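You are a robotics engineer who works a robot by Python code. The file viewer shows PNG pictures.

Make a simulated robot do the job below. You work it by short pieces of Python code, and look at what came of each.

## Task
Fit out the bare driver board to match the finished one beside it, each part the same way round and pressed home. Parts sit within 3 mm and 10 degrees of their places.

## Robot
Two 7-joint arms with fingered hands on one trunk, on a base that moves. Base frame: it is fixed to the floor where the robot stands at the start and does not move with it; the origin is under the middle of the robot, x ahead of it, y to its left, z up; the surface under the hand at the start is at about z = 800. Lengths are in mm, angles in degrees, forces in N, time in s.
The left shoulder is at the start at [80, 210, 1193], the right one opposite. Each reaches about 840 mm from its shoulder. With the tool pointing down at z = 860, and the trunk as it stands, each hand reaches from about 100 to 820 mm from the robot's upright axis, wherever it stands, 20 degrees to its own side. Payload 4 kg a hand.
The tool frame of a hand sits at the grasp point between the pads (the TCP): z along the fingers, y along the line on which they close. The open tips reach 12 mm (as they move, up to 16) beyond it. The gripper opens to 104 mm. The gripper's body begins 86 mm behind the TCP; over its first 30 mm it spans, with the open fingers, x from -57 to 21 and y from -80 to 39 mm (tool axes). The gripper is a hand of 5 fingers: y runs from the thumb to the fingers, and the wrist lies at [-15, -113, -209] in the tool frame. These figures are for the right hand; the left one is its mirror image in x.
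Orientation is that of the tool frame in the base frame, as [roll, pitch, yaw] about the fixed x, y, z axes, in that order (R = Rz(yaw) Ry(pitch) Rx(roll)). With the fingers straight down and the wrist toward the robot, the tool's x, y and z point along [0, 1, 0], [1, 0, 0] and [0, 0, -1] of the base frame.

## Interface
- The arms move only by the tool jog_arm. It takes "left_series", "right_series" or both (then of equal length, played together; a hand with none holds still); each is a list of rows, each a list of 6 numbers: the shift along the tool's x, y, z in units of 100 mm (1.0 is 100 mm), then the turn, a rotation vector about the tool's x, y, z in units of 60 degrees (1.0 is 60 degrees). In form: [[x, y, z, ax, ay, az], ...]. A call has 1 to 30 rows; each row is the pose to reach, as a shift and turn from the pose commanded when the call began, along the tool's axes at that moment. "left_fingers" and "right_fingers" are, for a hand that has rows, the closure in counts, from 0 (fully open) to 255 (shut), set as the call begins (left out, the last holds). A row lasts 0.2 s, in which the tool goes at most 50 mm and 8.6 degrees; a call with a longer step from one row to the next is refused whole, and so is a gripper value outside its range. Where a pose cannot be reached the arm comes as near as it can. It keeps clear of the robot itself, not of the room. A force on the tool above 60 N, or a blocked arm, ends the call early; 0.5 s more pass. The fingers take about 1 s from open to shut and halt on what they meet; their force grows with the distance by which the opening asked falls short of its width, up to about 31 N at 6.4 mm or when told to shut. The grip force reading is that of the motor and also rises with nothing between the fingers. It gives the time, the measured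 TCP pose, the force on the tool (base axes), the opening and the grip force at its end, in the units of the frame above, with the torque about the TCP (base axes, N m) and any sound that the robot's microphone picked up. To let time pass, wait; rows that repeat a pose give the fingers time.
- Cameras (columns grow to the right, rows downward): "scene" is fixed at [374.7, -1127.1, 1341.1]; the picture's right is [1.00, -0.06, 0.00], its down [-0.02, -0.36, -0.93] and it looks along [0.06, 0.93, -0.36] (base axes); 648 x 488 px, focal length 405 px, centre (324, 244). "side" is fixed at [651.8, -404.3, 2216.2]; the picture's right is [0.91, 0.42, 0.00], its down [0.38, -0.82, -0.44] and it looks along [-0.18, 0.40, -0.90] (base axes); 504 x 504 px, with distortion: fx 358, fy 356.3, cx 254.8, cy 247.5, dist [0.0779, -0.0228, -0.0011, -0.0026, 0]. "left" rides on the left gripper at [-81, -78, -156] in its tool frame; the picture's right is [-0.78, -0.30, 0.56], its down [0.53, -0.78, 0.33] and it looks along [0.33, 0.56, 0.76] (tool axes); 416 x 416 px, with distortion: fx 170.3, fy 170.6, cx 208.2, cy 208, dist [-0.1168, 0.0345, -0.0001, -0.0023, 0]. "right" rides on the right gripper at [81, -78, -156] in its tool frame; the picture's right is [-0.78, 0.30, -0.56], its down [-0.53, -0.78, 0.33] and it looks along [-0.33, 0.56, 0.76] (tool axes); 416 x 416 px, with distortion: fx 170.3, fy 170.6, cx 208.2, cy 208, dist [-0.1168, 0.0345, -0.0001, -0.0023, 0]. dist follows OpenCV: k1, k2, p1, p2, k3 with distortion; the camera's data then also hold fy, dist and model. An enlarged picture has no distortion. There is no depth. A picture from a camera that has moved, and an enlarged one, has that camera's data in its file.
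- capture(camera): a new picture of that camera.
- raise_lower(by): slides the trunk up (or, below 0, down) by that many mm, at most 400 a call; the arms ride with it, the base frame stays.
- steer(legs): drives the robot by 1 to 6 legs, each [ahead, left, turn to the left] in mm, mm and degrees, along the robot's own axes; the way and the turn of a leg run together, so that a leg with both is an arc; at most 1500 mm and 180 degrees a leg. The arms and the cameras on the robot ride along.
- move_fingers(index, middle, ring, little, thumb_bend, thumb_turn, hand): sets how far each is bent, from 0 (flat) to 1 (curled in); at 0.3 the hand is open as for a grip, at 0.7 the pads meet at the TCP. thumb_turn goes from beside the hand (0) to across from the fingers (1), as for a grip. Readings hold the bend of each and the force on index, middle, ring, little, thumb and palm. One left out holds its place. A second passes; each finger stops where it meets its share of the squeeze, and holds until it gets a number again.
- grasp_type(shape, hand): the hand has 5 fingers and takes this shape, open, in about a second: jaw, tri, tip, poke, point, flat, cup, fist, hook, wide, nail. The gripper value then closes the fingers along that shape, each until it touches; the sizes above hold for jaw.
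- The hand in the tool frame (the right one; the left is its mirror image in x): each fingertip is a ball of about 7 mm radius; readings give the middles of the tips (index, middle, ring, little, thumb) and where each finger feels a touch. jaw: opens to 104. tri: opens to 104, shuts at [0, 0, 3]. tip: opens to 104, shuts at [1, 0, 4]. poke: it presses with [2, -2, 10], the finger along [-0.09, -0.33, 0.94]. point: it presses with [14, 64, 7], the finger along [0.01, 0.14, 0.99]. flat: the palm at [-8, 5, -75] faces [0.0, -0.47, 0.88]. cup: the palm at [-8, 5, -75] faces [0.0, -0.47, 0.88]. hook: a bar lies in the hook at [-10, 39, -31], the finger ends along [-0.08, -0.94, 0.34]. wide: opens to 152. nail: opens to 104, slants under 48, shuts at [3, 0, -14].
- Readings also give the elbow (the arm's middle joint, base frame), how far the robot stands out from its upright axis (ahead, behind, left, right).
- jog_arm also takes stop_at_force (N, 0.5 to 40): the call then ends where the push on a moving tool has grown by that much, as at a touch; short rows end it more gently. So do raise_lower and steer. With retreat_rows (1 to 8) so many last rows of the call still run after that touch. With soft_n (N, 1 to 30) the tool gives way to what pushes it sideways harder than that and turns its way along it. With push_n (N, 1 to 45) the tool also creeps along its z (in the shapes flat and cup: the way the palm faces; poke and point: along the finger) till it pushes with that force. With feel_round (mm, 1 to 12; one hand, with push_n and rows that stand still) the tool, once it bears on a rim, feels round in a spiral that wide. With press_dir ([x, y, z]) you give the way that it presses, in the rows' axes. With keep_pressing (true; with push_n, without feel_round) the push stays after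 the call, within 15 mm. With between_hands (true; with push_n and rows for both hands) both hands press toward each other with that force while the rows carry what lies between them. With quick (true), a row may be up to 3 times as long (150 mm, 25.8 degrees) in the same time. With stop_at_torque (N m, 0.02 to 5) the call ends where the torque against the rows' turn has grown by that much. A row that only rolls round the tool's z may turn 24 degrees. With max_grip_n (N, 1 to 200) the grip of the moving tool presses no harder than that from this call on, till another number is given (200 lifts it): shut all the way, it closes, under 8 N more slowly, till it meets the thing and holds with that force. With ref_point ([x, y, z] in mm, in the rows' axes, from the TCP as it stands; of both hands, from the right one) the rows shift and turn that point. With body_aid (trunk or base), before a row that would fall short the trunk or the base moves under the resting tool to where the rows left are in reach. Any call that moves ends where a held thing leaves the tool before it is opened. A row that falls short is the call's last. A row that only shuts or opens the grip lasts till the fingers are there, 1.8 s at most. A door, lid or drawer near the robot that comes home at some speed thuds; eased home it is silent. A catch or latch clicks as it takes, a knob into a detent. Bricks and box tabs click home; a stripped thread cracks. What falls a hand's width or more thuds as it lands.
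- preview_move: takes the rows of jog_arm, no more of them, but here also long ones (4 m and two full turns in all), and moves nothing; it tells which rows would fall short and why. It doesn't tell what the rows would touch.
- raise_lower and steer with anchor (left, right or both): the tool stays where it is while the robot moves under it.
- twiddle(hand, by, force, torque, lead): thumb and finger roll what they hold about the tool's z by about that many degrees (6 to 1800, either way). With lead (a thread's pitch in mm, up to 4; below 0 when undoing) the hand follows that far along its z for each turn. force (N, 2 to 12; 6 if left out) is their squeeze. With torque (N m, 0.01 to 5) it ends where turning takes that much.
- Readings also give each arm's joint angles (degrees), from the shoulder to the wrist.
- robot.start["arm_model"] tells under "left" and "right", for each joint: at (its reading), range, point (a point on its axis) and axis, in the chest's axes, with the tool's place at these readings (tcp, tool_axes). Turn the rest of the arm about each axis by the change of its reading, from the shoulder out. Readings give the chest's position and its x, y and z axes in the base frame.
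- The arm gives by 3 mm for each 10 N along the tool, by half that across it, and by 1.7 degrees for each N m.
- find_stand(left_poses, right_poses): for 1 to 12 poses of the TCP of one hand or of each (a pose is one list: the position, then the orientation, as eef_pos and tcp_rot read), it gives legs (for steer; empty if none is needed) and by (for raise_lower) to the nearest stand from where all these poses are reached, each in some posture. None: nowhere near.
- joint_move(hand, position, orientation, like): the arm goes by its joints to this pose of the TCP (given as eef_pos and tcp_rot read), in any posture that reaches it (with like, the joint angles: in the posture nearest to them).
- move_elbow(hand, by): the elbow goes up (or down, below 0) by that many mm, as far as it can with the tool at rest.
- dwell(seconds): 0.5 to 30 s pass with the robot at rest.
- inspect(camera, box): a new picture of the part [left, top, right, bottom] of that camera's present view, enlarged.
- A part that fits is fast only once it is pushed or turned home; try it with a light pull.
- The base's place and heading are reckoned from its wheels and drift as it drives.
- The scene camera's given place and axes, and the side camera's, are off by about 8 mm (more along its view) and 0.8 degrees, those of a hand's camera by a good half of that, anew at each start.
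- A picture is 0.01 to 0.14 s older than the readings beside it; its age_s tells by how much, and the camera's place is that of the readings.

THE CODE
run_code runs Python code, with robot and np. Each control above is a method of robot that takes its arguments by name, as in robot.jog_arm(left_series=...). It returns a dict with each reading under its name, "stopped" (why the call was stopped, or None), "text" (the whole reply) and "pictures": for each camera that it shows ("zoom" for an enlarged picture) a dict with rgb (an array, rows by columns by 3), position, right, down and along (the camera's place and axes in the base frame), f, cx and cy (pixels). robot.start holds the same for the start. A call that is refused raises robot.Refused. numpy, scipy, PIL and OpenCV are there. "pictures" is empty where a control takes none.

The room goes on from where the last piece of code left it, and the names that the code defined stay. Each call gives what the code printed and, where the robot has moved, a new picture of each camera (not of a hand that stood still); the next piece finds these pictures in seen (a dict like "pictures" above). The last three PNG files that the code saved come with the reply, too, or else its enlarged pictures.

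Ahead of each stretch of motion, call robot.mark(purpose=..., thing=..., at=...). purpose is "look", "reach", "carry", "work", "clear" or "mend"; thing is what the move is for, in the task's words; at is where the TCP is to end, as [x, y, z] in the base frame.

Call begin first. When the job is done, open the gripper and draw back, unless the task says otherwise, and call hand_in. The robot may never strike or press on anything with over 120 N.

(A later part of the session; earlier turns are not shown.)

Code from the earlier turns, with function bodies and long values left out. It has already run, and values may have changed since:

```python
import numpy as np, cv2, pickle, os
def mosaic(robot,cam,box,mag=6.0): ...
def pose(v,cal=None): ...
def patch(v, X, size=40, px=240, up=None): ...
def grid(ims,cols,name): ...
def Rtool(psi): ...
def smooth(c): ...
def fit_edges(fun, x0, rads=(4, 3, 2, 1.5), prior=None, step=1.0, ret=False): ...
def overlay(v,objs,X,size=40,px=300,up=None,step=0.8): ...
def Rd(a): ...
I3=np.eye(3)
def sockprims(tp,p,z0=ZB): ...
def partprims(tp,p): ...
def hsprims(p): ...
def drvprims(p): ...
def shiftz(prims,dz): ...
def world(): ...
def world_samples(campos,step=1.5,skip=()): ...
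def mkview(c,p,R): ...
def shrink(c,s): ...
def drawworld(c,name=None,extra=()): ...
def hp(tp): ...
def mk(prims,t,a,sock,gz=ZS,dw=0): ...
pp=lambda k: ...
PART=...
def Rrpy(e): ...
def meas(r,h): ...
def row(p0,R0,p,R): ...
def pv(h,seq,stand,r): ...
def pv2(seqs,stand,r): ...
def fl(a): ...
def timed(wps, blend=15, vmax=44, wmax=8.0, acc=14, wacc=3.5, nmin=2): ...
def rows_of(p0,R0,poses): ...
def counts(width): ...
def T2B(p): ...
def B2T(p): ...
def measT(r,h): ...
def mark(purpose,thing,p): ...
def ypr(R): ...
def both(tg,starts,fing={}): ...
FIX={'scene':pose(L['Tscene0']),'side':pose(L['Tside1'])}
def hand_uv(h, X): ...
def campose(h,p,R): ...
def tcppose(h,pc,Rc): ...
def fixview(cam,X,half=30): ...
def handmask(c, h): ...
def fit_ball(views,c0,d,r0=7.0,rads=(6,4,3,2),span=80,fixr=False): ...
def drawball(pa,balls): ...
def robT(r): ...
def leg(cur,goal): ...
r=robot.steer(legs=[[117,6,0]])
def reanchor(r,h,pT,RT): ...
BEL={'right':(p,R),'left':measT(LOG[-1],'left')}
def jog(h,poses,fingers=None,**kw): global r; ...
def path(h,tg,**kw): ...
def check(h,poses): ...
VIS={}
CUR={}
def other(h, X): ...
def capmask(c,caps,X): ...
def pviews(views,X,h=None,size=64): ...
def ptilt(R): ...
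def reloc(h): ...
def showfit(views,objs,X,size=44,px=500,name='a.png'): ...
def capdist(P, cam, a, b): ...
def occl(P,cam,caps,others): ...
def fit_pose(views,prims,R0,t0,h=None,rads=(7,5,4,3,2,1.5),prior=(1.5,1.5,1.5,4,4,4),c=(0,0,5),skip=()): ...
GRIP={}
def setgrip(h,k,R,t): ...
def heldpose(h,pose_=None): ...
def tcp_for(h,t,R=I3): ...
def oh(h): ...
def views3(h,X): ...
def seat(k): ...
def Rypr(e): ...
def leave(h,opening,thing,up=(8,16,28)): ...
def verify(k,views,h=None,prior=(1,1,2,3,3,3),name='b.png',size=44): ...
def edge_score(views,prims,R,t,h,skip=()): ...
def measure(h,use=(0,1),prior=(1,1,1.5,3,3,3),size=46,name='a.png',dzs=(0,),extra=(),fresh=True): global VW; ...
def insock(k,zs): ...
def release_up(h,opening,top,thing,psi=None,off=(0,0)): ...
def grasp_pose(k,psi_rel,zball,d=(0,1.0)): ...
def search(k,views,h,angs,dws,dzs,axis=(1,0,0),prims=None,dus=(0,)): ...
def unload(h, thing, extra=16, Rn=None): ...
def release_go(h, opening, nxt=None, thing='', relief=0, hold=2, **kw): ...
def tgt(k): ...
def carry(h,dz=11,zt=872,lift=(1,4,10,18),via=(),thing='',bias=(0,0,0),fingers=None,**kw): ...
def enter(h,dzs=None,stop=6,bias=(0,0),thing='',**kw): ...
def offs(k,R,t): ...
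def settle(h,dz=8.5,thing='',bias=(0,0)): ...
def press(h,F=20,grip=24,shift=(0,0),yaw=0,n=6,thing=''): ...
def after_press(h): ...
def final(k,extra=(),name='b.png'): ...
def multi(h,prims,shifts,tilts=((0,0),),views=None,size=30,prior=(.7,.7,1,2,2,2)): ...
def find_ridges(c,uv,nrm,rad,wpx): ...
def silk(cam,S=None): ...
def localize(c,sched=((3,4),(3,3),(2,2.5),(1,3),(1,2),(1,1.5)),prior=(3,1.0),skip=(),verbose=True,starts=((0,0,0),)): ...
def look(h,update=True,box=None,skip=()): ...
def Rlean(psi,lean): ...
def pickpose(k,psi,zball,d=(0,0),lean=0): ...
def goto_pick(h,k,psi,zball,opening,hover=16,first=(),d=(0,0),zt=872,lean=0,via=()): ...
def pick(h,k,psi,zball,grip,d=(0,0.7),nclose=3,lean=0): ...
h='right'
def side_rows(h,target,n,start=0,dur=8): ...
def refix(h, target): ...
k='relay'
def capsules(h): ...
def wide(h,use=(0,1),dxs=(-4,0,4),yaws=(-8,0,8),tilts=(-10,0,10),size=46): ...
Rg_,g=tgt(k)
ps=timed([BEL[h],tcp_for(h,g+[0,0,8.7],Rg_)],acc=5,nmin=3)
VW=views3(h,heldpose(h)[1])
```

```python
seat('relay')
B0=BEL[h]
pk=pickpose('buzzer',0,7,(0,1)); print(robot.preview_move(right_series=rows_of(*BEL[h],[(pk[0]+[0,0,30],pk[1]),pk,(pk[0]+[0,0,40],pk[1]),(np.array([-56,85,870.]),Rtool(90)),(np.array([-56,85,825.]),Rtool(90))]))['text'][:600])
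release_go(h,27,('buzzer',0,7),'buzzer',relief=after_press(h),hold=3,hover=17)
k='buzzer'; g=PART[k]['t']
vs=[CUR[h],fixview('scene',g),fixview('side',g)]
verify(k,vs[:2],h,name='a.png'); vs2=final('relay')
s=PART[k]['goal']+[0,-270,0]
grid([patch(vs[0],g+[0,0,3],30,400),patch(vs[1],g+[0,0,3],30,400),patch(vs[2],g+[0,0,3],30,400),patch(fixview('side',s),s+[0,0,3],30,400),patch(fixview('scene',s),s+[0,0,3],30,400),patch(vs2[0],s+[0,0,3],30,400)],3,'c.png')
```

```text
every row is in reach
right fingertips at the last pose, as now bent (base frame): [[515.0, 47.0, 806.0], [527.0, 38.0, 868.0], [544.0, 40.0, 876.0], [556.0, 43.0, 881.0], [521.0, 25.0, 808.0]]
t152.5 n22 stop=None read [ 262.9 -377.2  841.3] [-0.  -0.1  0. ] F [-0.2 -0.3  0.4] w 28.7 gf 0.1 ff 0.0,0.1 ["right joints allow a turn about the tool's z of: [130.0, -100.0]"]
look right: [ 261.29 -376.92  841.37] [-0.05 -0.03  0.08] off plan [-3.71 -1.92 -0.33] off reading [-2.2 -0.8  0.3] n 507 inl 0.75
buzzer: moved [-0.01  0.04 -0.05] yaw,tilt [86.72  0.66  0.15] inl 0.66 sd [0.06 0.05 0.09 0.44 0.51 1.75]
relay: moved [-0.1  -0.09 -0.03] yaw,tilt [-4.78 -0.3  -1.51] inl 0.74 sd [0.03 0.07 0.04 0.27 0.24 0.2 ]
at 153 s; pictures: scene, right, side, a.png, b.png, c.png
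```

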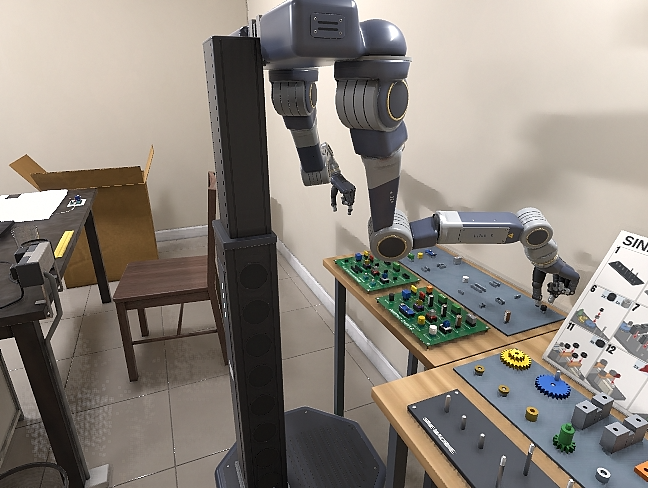

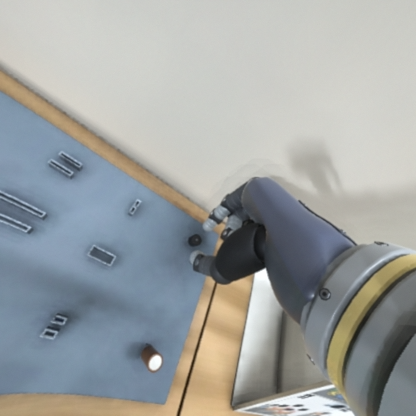

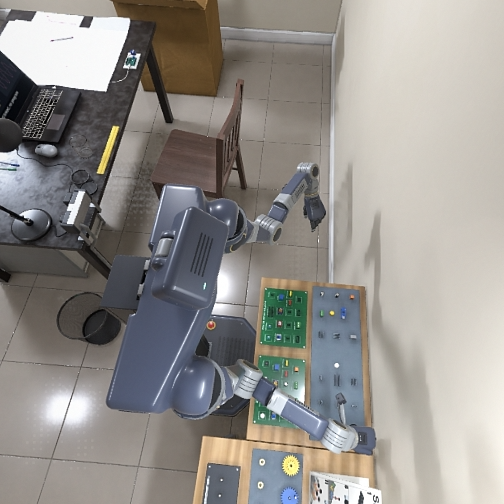

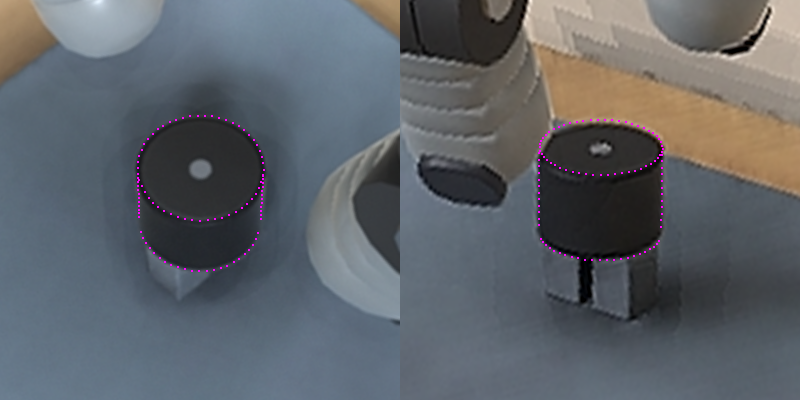

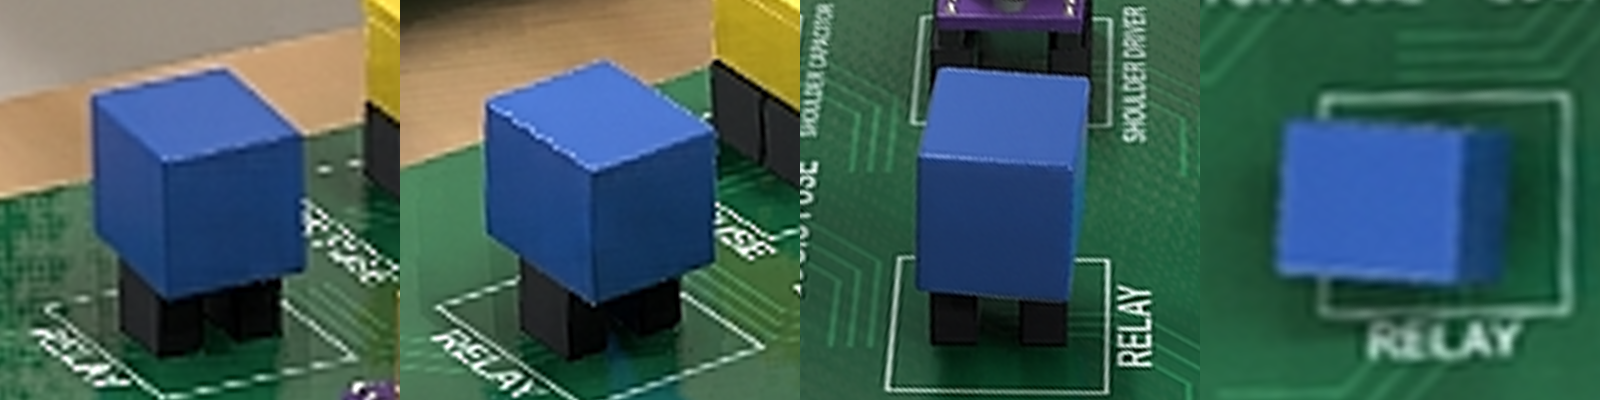

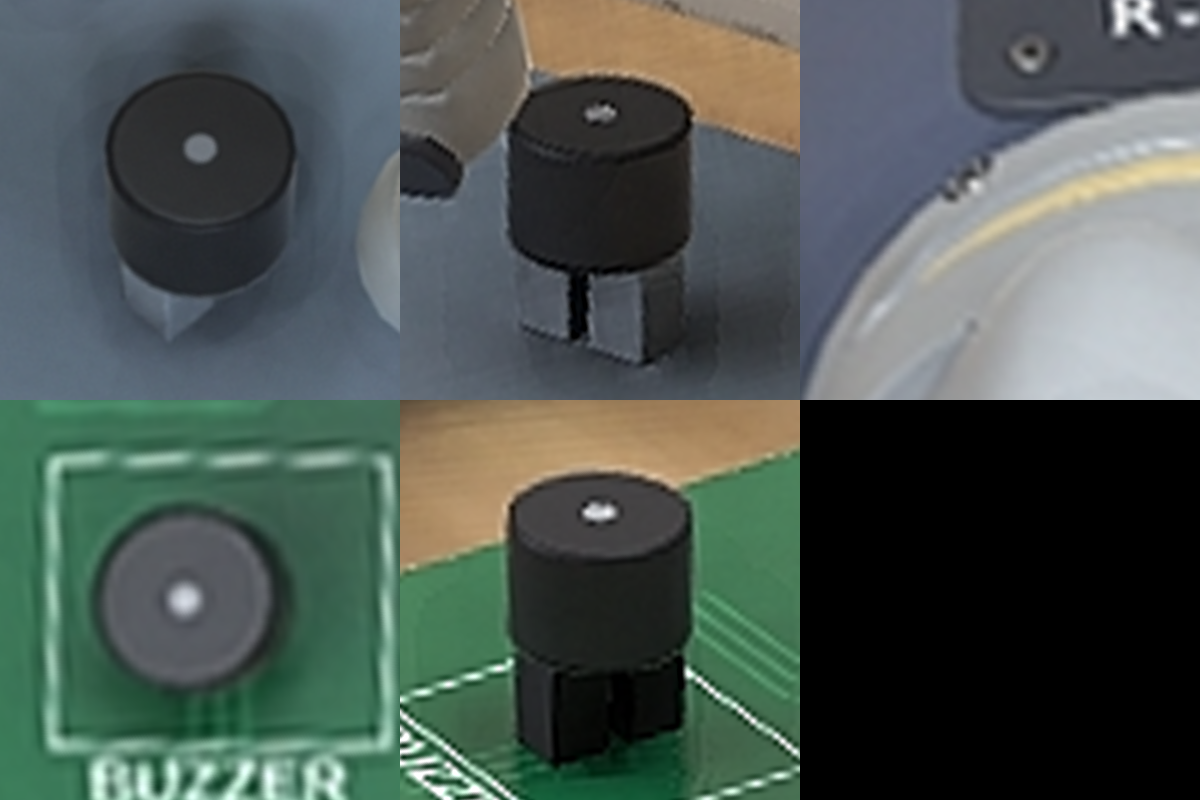

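```python
PART['relay']['R']=Rd(-4.8)
PART[k]['R']=Rd(-90); PART[k]['a']=-90
mark('reach','buzzer',pickpose(k,0,6.5,(-0.6,1))[0])
pg,Rg=pickpose(k,0,6.5,(-0.6,1)); p,R=BEL[h]
ps=timed([(p,R),(np.r_[pg[:2],p[2]-3],Rg),(pg,Rg)],blend=3,acc=5,nmin=3); jog(h,ps); look(h)
print('buzzer in tool',(VIS[h][1].T@(PART[k]['t']-VIS[h][0])).round(2),r['right_fingertips'][0],r['right_fingertips'][4])
showfit([CUR[h],fixview('scene',g),reloc('left')],[(PART[k]['prims'],I3,PART[k]['t'])],g+[0,0,5],50,500)
```

```text
t153.6 n4 stop=None read [ 267.4 -376.3  824.2] [-0.  -0.1  0. ] F [-0.5 -0.6 -0.5] w 28.7 gf 0.0 ff 0.0,0.0 ["right joints allow a turn about the tool's z of: [120.0, -90.0]"]
look right: [ 266.6  -375.64  824.25] [-0.04 -0.1  -0.01] off plan [ 0.6  -0.04  0.05] off reading [-1.3 -0.3  0.3] n 408 inl 0.79
buzzer in tool [ 0.64 -1.62  9.95] [0.3, 21.5, 3.9] [-0.5, -20.3, 3.1]
at 154 s; pictures: scene, right, side, a.png
```

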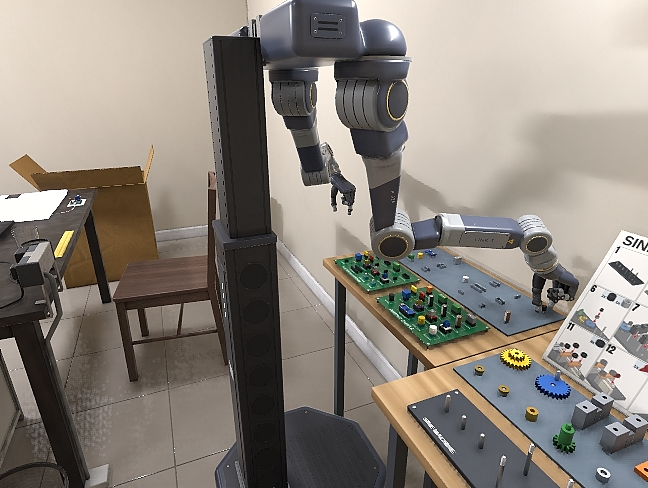

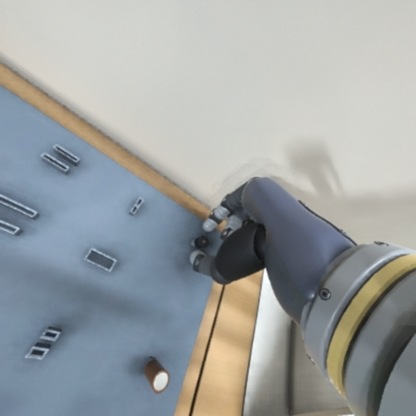

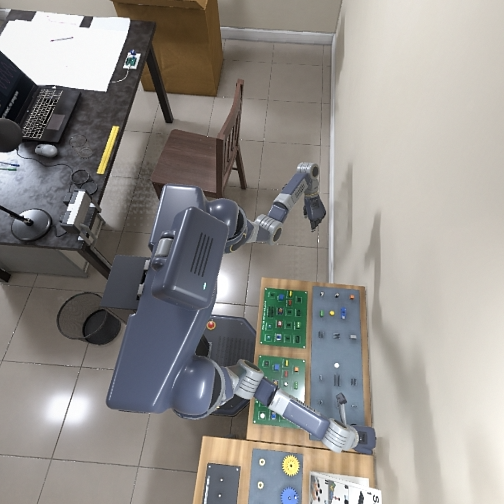

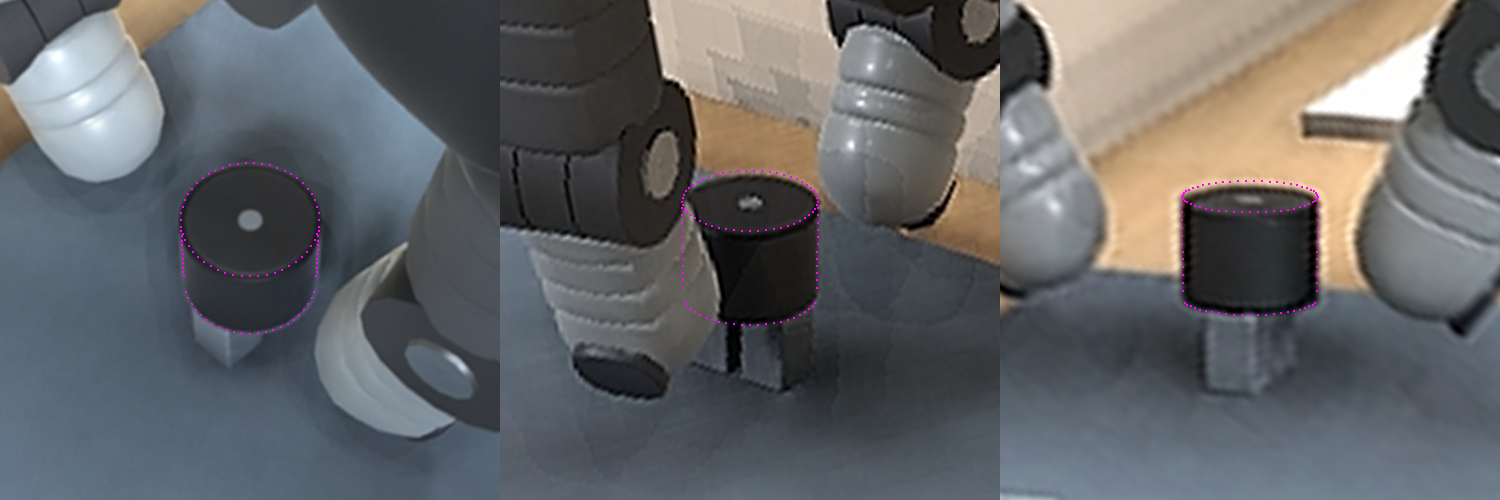

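```python
def close(h,k,pose_,grip=16,n=4):
    jog(h,[pose_]*n,fingers=255,max_grip_n=grip); look(h,update=False)
    P=PART[k]; P['state']='held'; setgrip(h,k,P['R'],P['t']); print(r[h+'_fingertips'][0],r[h+'_fingertips'][4],r[h+'_touch'])
close(h,k,(pg-[0.3,0,0],Rg),14)
Rk=GRIP[h][1].copy(); R,t=measure(h,use=(0,1,2),prior=(1,1,1.5,3,3,0.01))
```

```text
t154.9 n4 stop=None read [ 267.3 -376.1  823.8] [-0.  -0.1 -0.1] F [ 0.8 -0.1 -0.6] w 11.5 gf 14.2 ff 7.4,7.3 ["right joints allow a turn about the tool's z of: [120.0, -90.0]"]
look right: [ 266.38 -375.32  823.9 ] [-0.07 -0.11 -0.02] off plan [ 0.68  0.28 -0.3 ] off reading [-1.4 -0.2  0.3] n 407 inl 0.77
[1.0, 9.2, 3.9] [-0.3, -15.3, 2.0] [[0.5, 4.9, 3.8], None, None, None, [0.1, -8.6, 3.3]]
buzzer: off goal [ 320.26 -459.33   -5.74] yaw,tilt [-90.01   2.21   0.43] score 0.73 inl 0.71 in tool [ 0.99 -2.14  9.14] change [ 0.67 -0.74 -0.46]
at 155 s; pictures: scene, right, side, a.png
```

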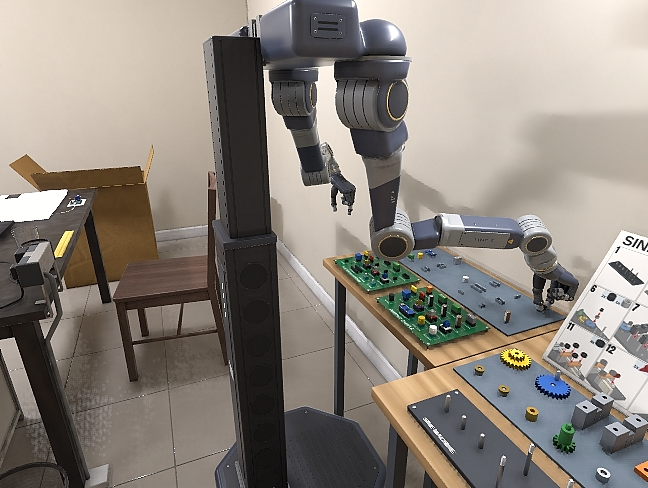

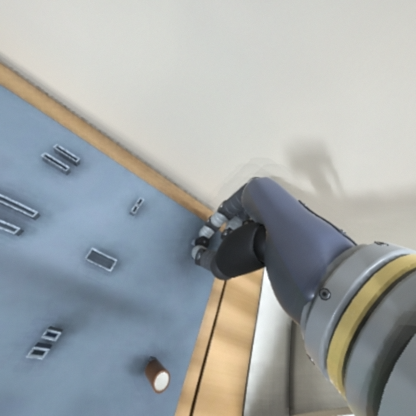

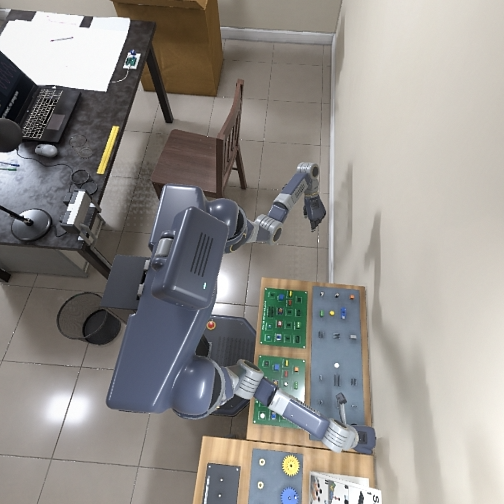

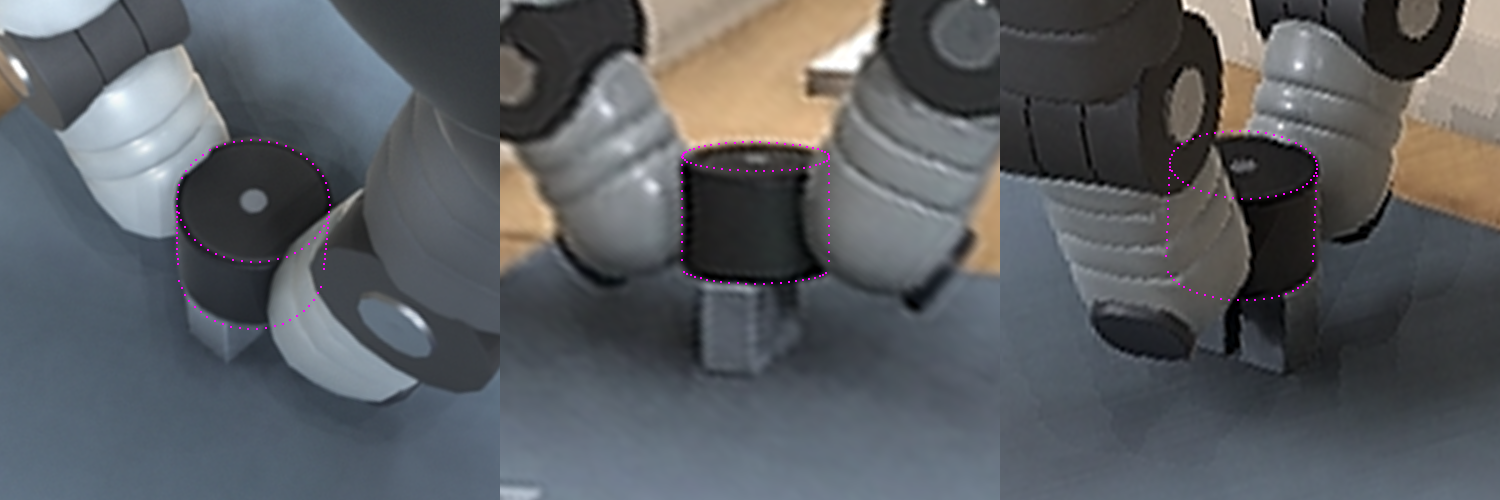

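```python
carry(h,dz=12,zt=872,thing='buzzer',bias=(-1.5,-1.5,0)); print(r['right_fingertips'][0],r['right_fingertips'][4]); measure(h,use=(0,1,2),prior=(1,1,1.5,3,3,0.01));
```

```text
t159.5 n21 stop=None read [-56.3  84.  841.1] [90.  -0.5 -2.1] F [-0.3  0.4  0.8] w 10.2 gf 6.2 ff 5.6,5.7 ["right joints allow a turn about the tool's z of: [140.0, -130.0]"]
look right: [-55.11  85.33 840.47] [90.04 -0.59 -2.17] off plan [ 1.76 -0.22 -1.22] off reading [ 0.7  0.4 -0.4] n 1600 inl 0.67
[1.6, 10.0, 4.1] [1.6, -14.1, 3.2]
buzzer: off goal [ 0.67 -2.07 12.18] yaw,tilt [ 0.13 -1.67 -2.25] score 0.44 inl 0.71 in tool [ 0.51 -2.48  7.75] change [-0.48 -0.34 -1.38]
at 159 s; pictures: scene, right, side, a.png
```

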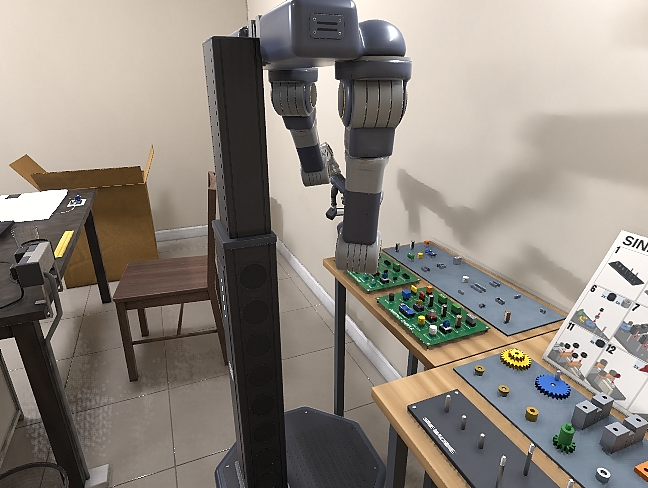

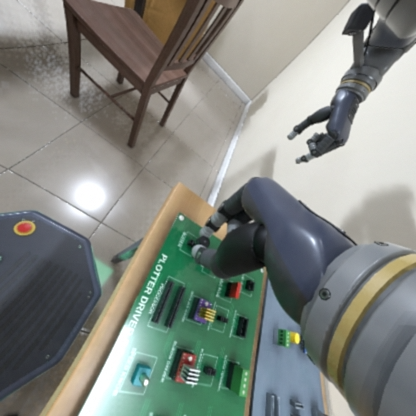

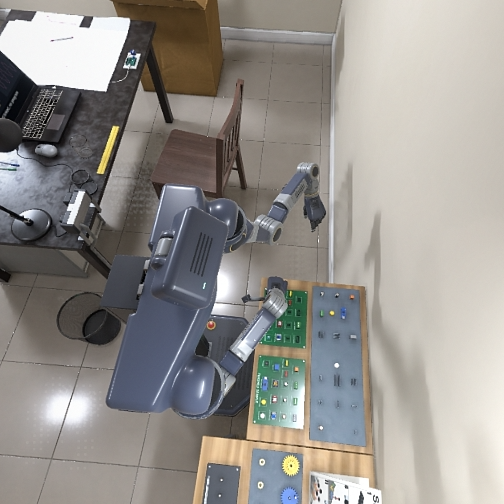

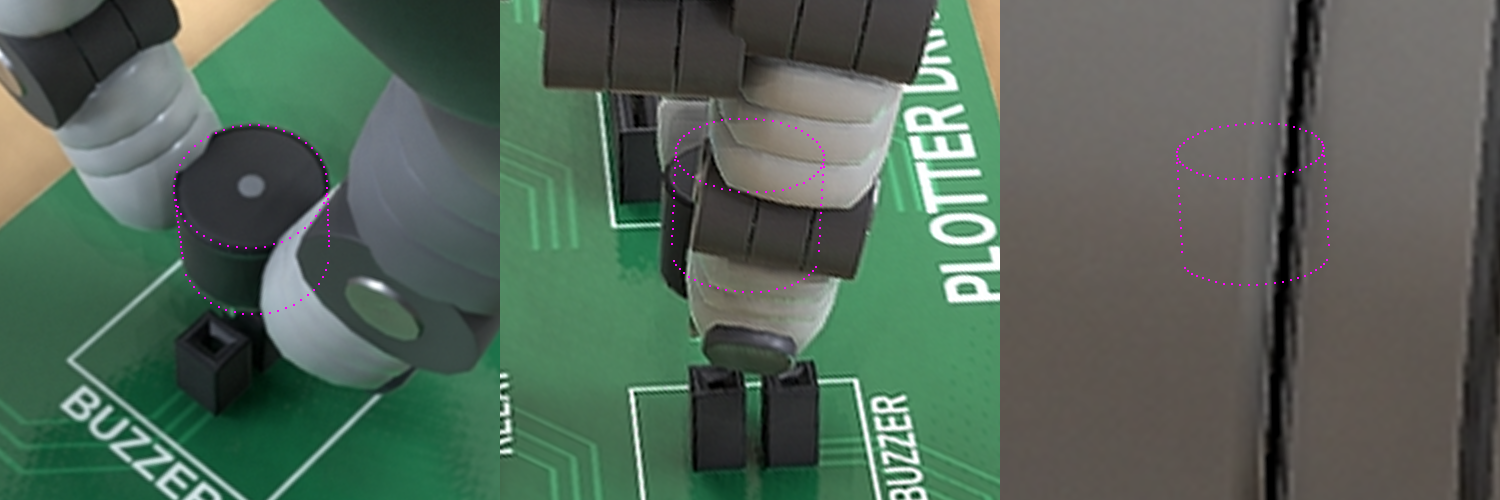

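```python
k='buzzer'
R0,t0=heldpose(h); cam=pose(CUR[h])[0]; dirv=(t0-cam)/np.linalg.norm(t0-cam)
measure(h,use=(0,1),prior=(1,1,1.5,3,3,0.01),fresh=False,extra=[(R0,t0+dirv*a) for a in(1,2,3)])
R,t=heldpose(h)
pins=[('cyl',s*3.43,0,-7,0,0.9) for s in(-1,1)]
grid([overlay(v,[(PART[k]['prims']+pins,R,t)],t+[0,0,0],30,600) for v in VW[:2]]+[patch(v,t,30,600) for v in VW[:2]],2,'b.png'); print(r['right_touch'])
```

```text
buzzer: off goal [ 1.59 -1.22 10.67] yaw,tilt [ 0.14 -1.76 -3.08] score 0.69 inl 0.70 in tool [-0.34 -1.64  9.3 ] change [-0.86  0.84  1.55]
[[-0.1, 5.1, 3.8], None, None, None, [0.3, -8.8, 2.6]]
at 159 s; pictures: a.png, b.png
```

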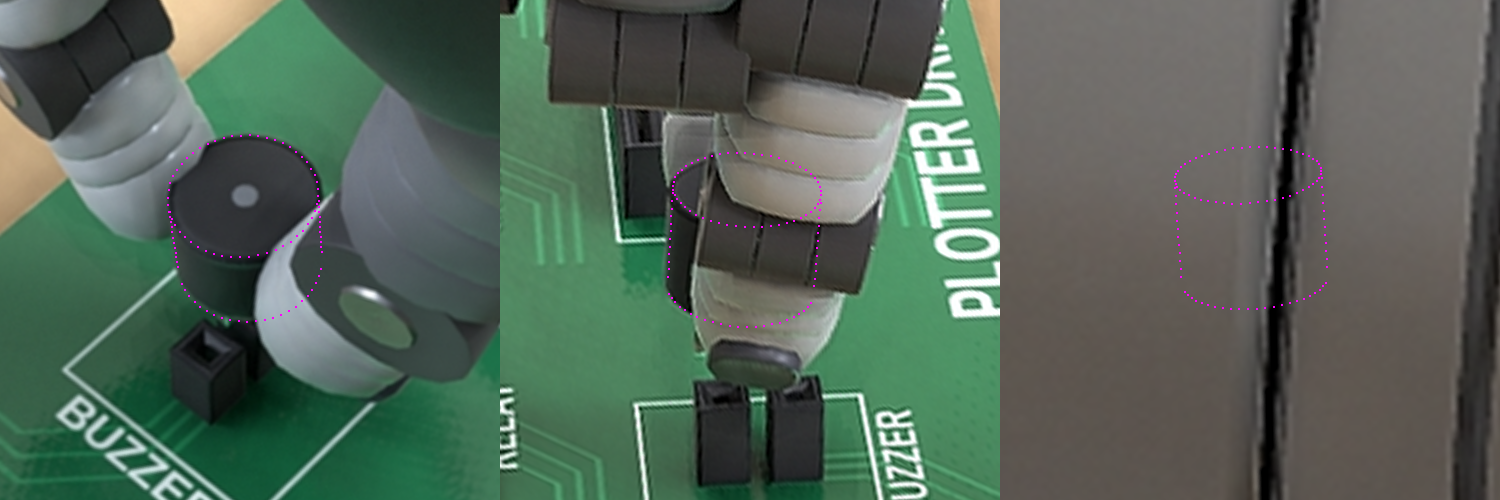

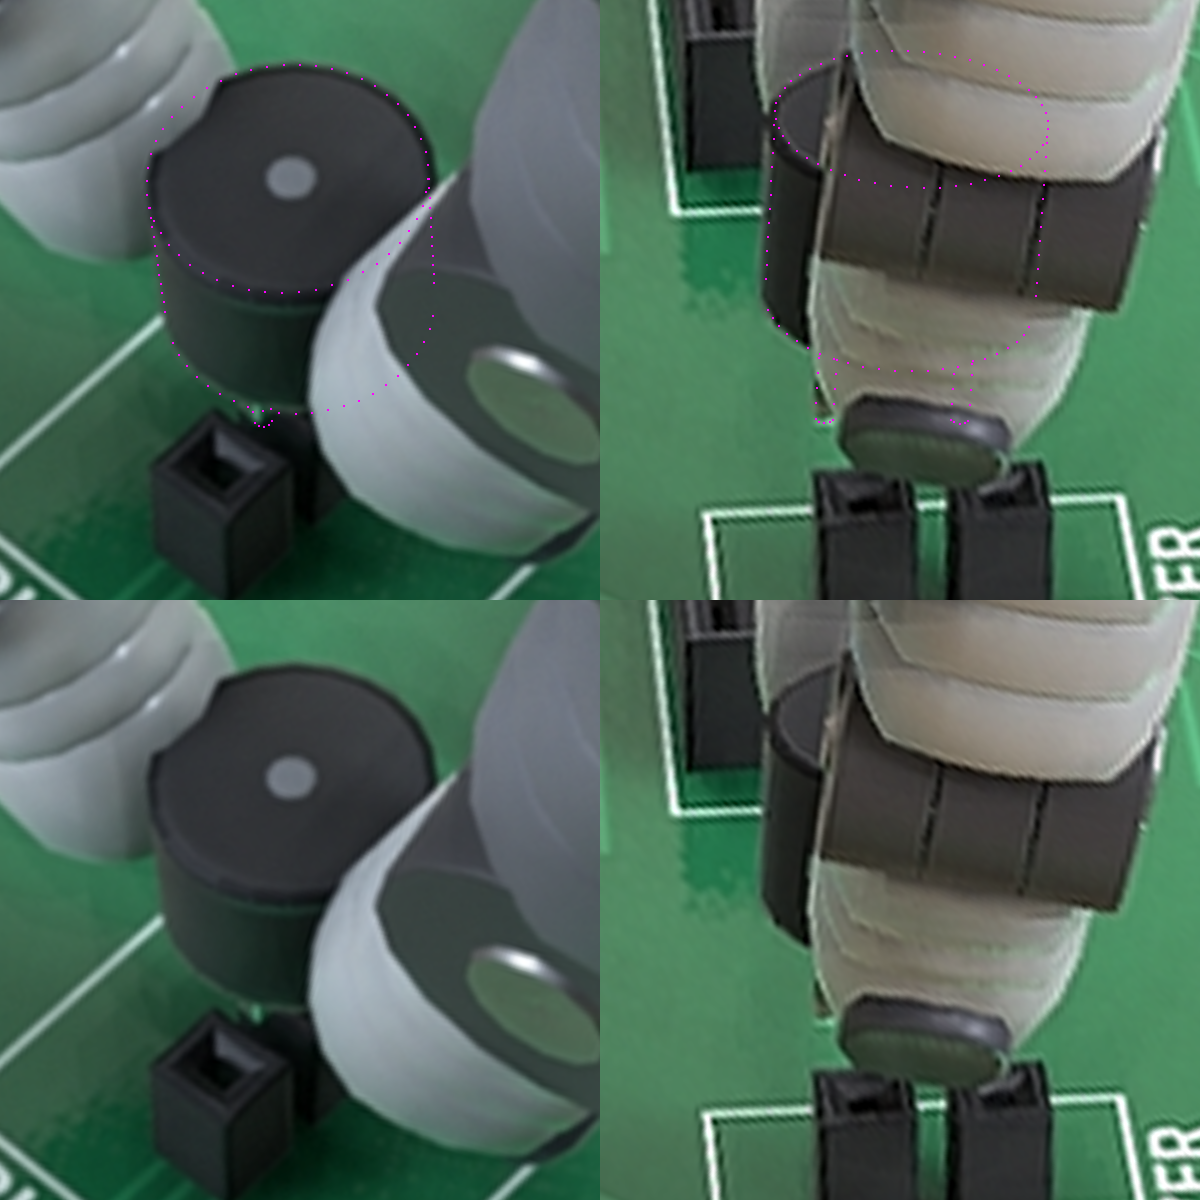

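```python
PART[k]['full']=PART[k]['prims']
settle(h,8.7,'buzzer'); print(r['right_fingertips'][0],r['right_fingertips'][4]); measure(h,use=(0,1),prior=(1,1,1.5,3,3,0.01))
R,t=heldpose(h)
grid([overlay(v,[(PART[k]['prims']+pins,R,t)],t+[0,0,0],30,600) for v in VW[:2]],2,'b.png')
```

```text
t160.0 n2 stop=None read [-56.   85.4 839.8] [89.9 -2.2  1.1] F [ 1.3 -0.3 -0.4] w 10.2 gf 6.6 ff 5.7,5.7 ["right joints allow a turn about the tool's z of: [140.0, -120.0]"]
look right: [-55.59  86.38 839.47] [90.03 -2.23  0.99] off plan [0.6  0.12 0.9 ] off reading [-0.1  0.  -0.1] n 1474 inl 0.66
[1.6, 10.0, 4.1] [1.6, -14.1, 3.2]
buzzer: off goal [0.61 0.05 9.66] yaw,tilt [ 0.16 -0.19  0.34] score 0.62 inl 0.64 in tool [-0.36 -1.69  9.25] change [-0.02 -0.05 -0.05]
at 160 s; pictures: scene, right, side, a.png, b.png
```

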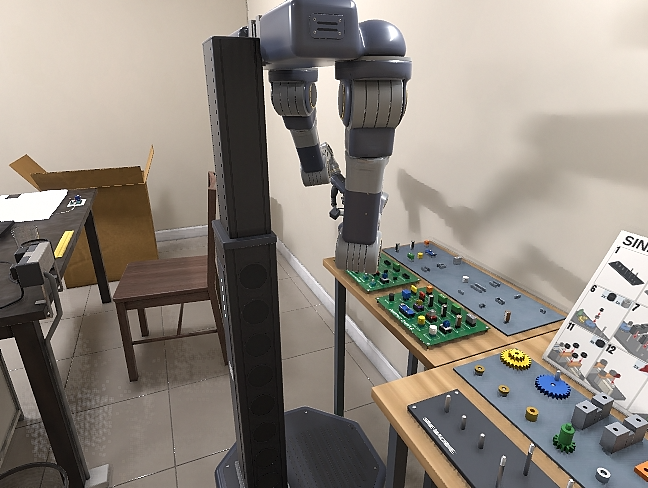

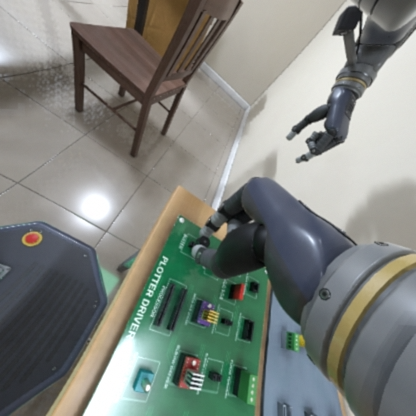

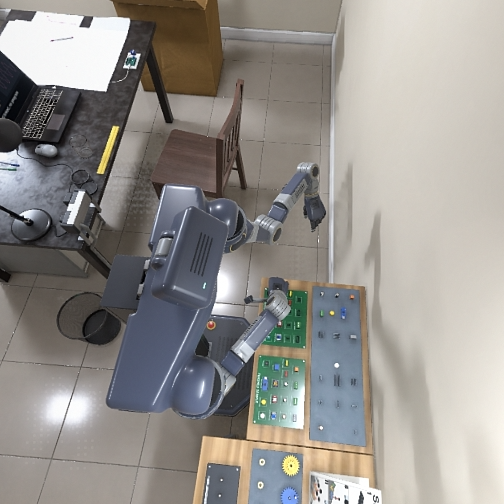

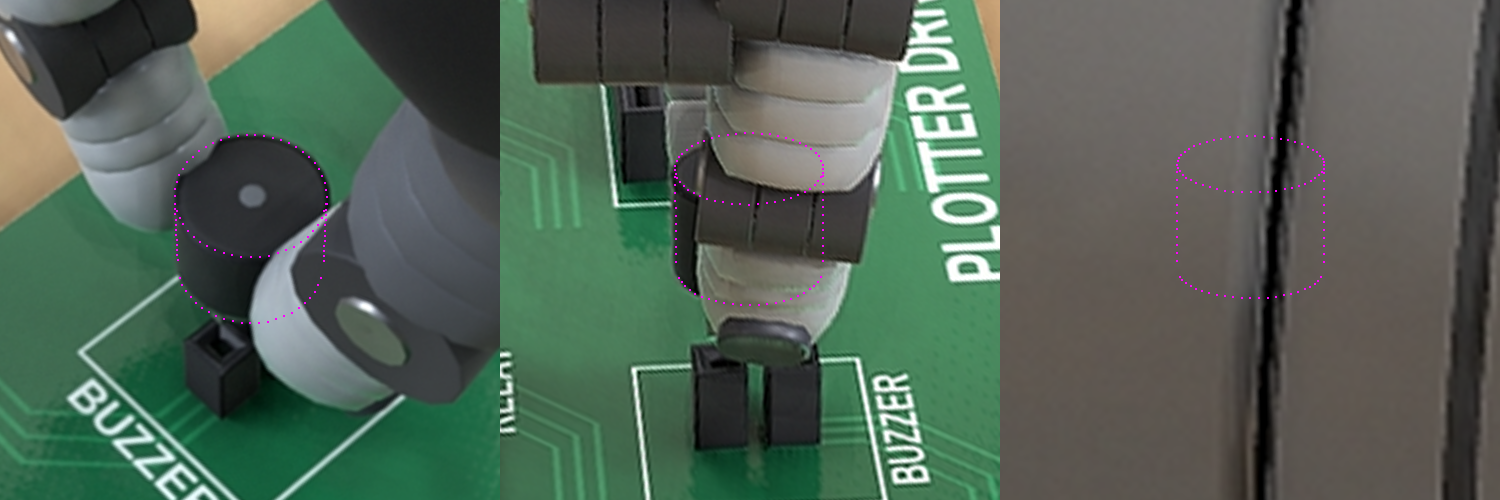

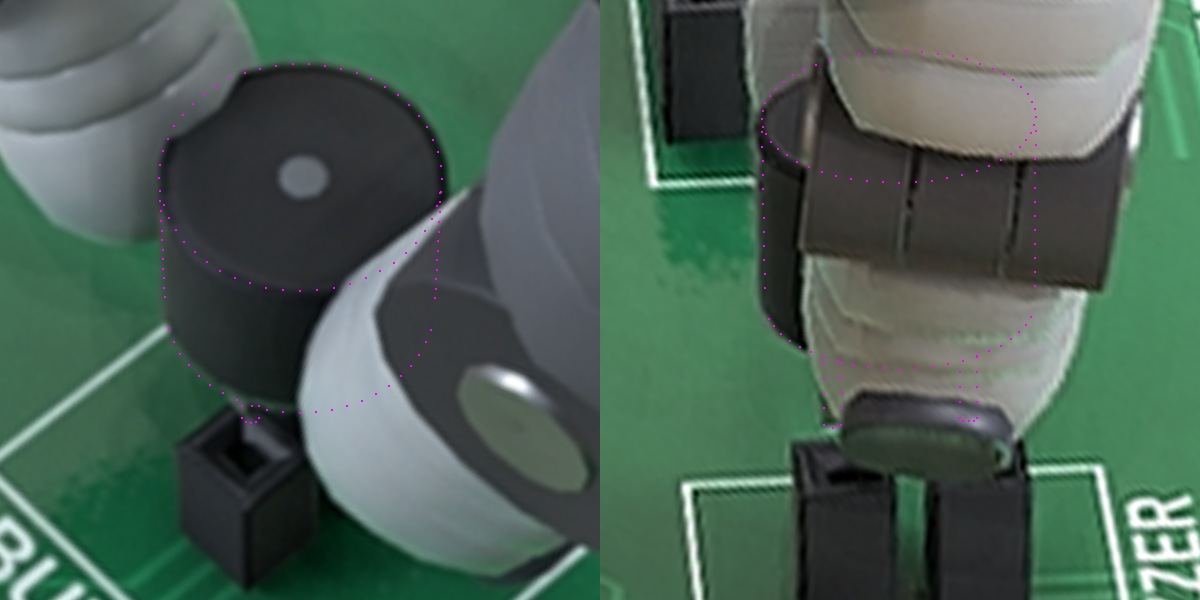

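```python
enter(h,dzs=[8.5,7.5,6,4.7,3.7],stop=5,thing='buzzer'); print(r['right_fingertips'][0],r['right_fingertips'][4]); measure(h,use=(0,1),prior=(1,1,1.5,3,3,0.01),extra=insock(k,(4,5,6)));
```

```text
t161.5 n5 stop=None read [-58.3  85.6 834.8] [89.4 -2.6  0.8] F [-0.1 -1.1  2.8] w 9.8 gf 13.8 ff 9.4,11.0 ["right joints allow a turn about the tool's z of: [140.0, -120.0]"]
look right: [-57.2   86.57 834.74] [89.49 -2.66  0.86] off plan [-0.94  0.26  1.22] off reading [ 0.6 -0.   0.1] n 1364 inl 0.67
[1.1, 8.4, 3.6] [-1.0, -14.1, 2.2]
buzzer: off goal [-0.62  0.03  5.71] yaw,tilt [-0.03 -1.38  2.44] score 0.64 inl 0.74 in tool [-0.72 -1.92  8.44] change [-0.36 -0.23 -0.81]
at 162 s; pictures: scene, right, side, a.png
```

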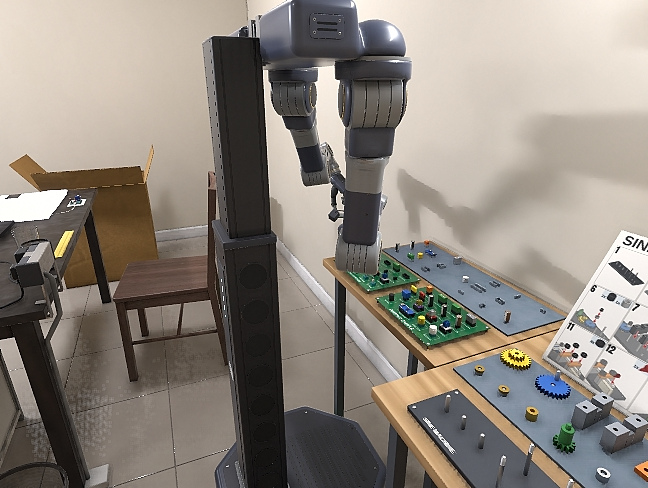

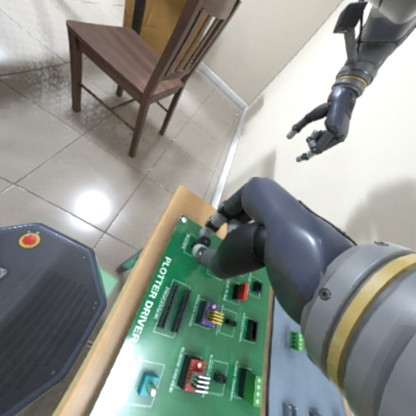

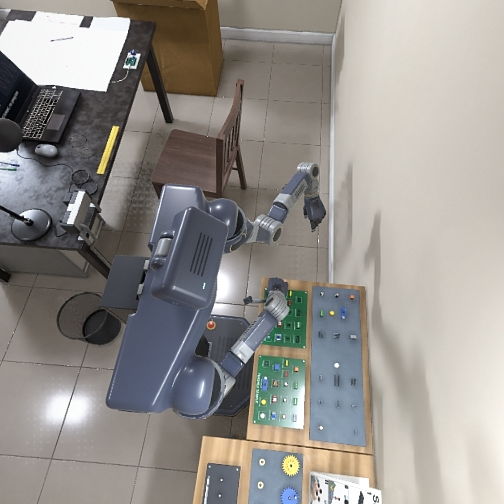

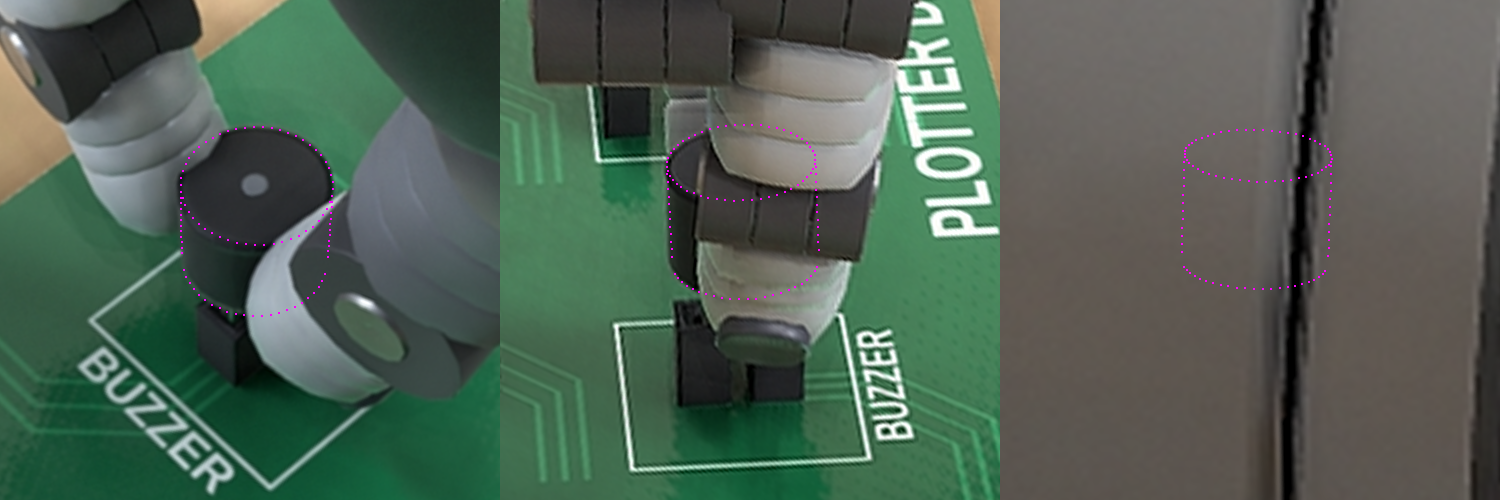

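```python
press(h,18,22,(0.2,-1),0,n=7,thing='buzzer'); print(r['right_fingertips'][0],r['right_fingertips'][4],r['right_touch']); measure(h,use=(0,1),prior=(1,1,1.5,3,3,0.01),extra=insock(k,(-0.5,1,2,4)));
```

```text
t163.1 n7 stop=None read [-58.   85.8 826.5] [89.7 -2.9  0.6] F [-3.  -4.7 17.3] w 9.4 gf 22.1 ff 20.4,25.4 ["right joints allow a turn about the tool's z of: [150.0, -110.0]", 'heard: snap']
look right: [-56.75  86.88 826.42] [89.87 -2.94  0.5 ] off plan [-0.7   1.58 -7.1 ] off reading [0.7 0.1 0.1] n 1242 inl 0.66
[0.5, 8.1, 2.9] [0.7, -12.6, 2.0] [[0.4, 4.0, 2.6], None, None, None, [-0.3, -9.0, 2.5]]
buzzer: off goal [ 0.8   0.92 -1.58] yaw,tilt [ 0.35  1.04 -1.34] score 0.67 inl 0.75 in tool [-1.62 -1.34  7.43] change [-0.9   0.58 -1.01]
at 163 s; pictures: scene, right, side, a.png
```

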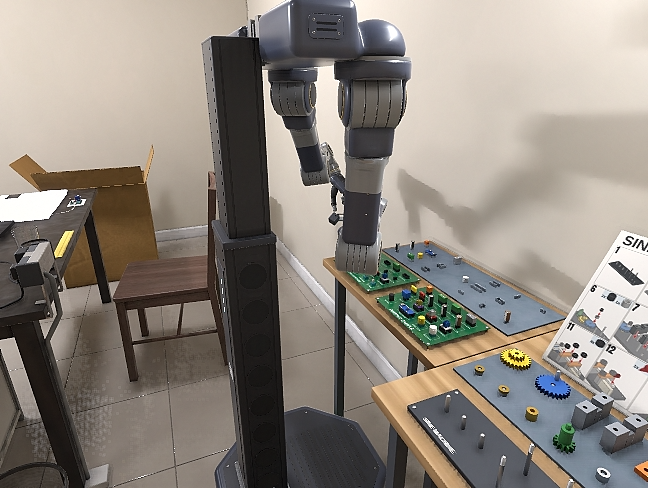

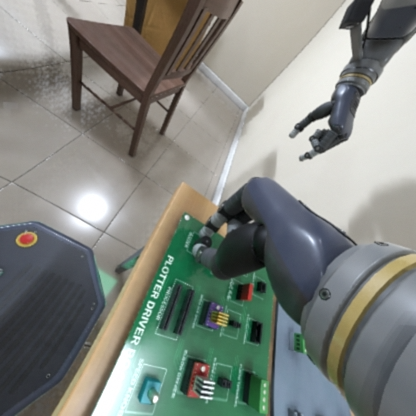

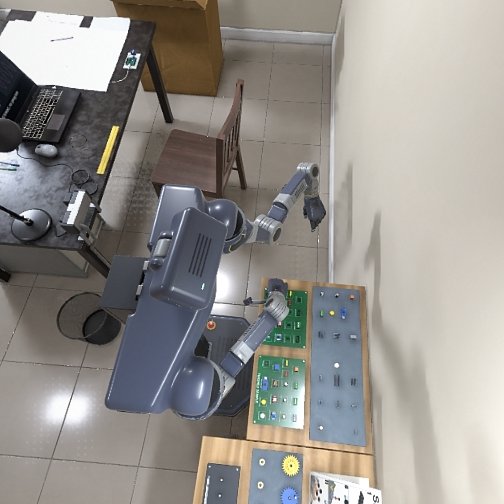

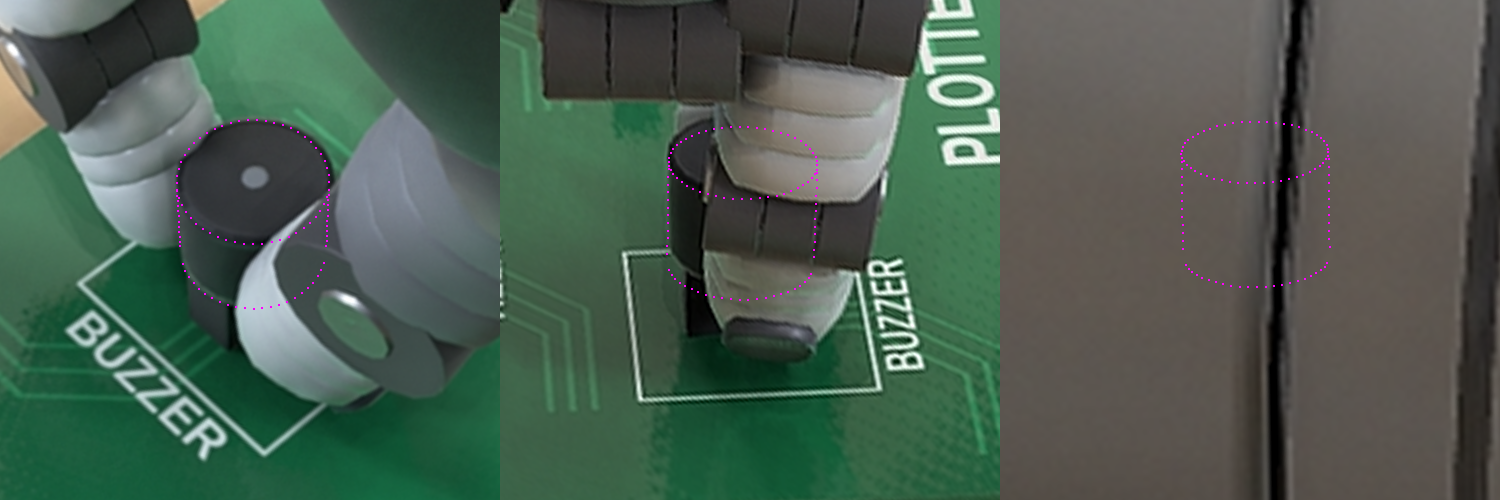

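```python
seat('buzzer')
def handview(h,X):
    p,R=pose(CUR[h]) if h in CUR and h!=PARKED else FIX[h]
    q=(np.asarray(X,float)-p)@R; x=q[:2]/q[2]; r2=x@x; uv=x*(1-0.1168*r2+0.0345*r2**2)*170.4+208; uv=np.clip(uv,36,380)
    return mkview(mosaic(robot,h,[uv[0]-35,uv[1]-35,uv[0]+34,uv[1]+34]),p,R)
PARKED='left'
ims=[]
for X in ([-56,-45,824],[-56,-88,824]):
    ims+= [patch(handview('right',X),X,26,400),patch(handview('left',X),X,26,400)]
for X in ([-56,-45-270,828],[-56,-88-270,828]):
    ims+= [patch(fixview('scene',X),X,26,400),patch(fixview('side',X),X,26,400)]
for kk in('k_y','k_w'):
    X=PART[kk]['t']+[0,0,8]; ims+=[patch(fixview('scene',X),X,26,400),patch(fixview('side',X),X,26,400)]
grid(ims,4,'a.png')
```

```text
at 163 s; pictures: a.png
```

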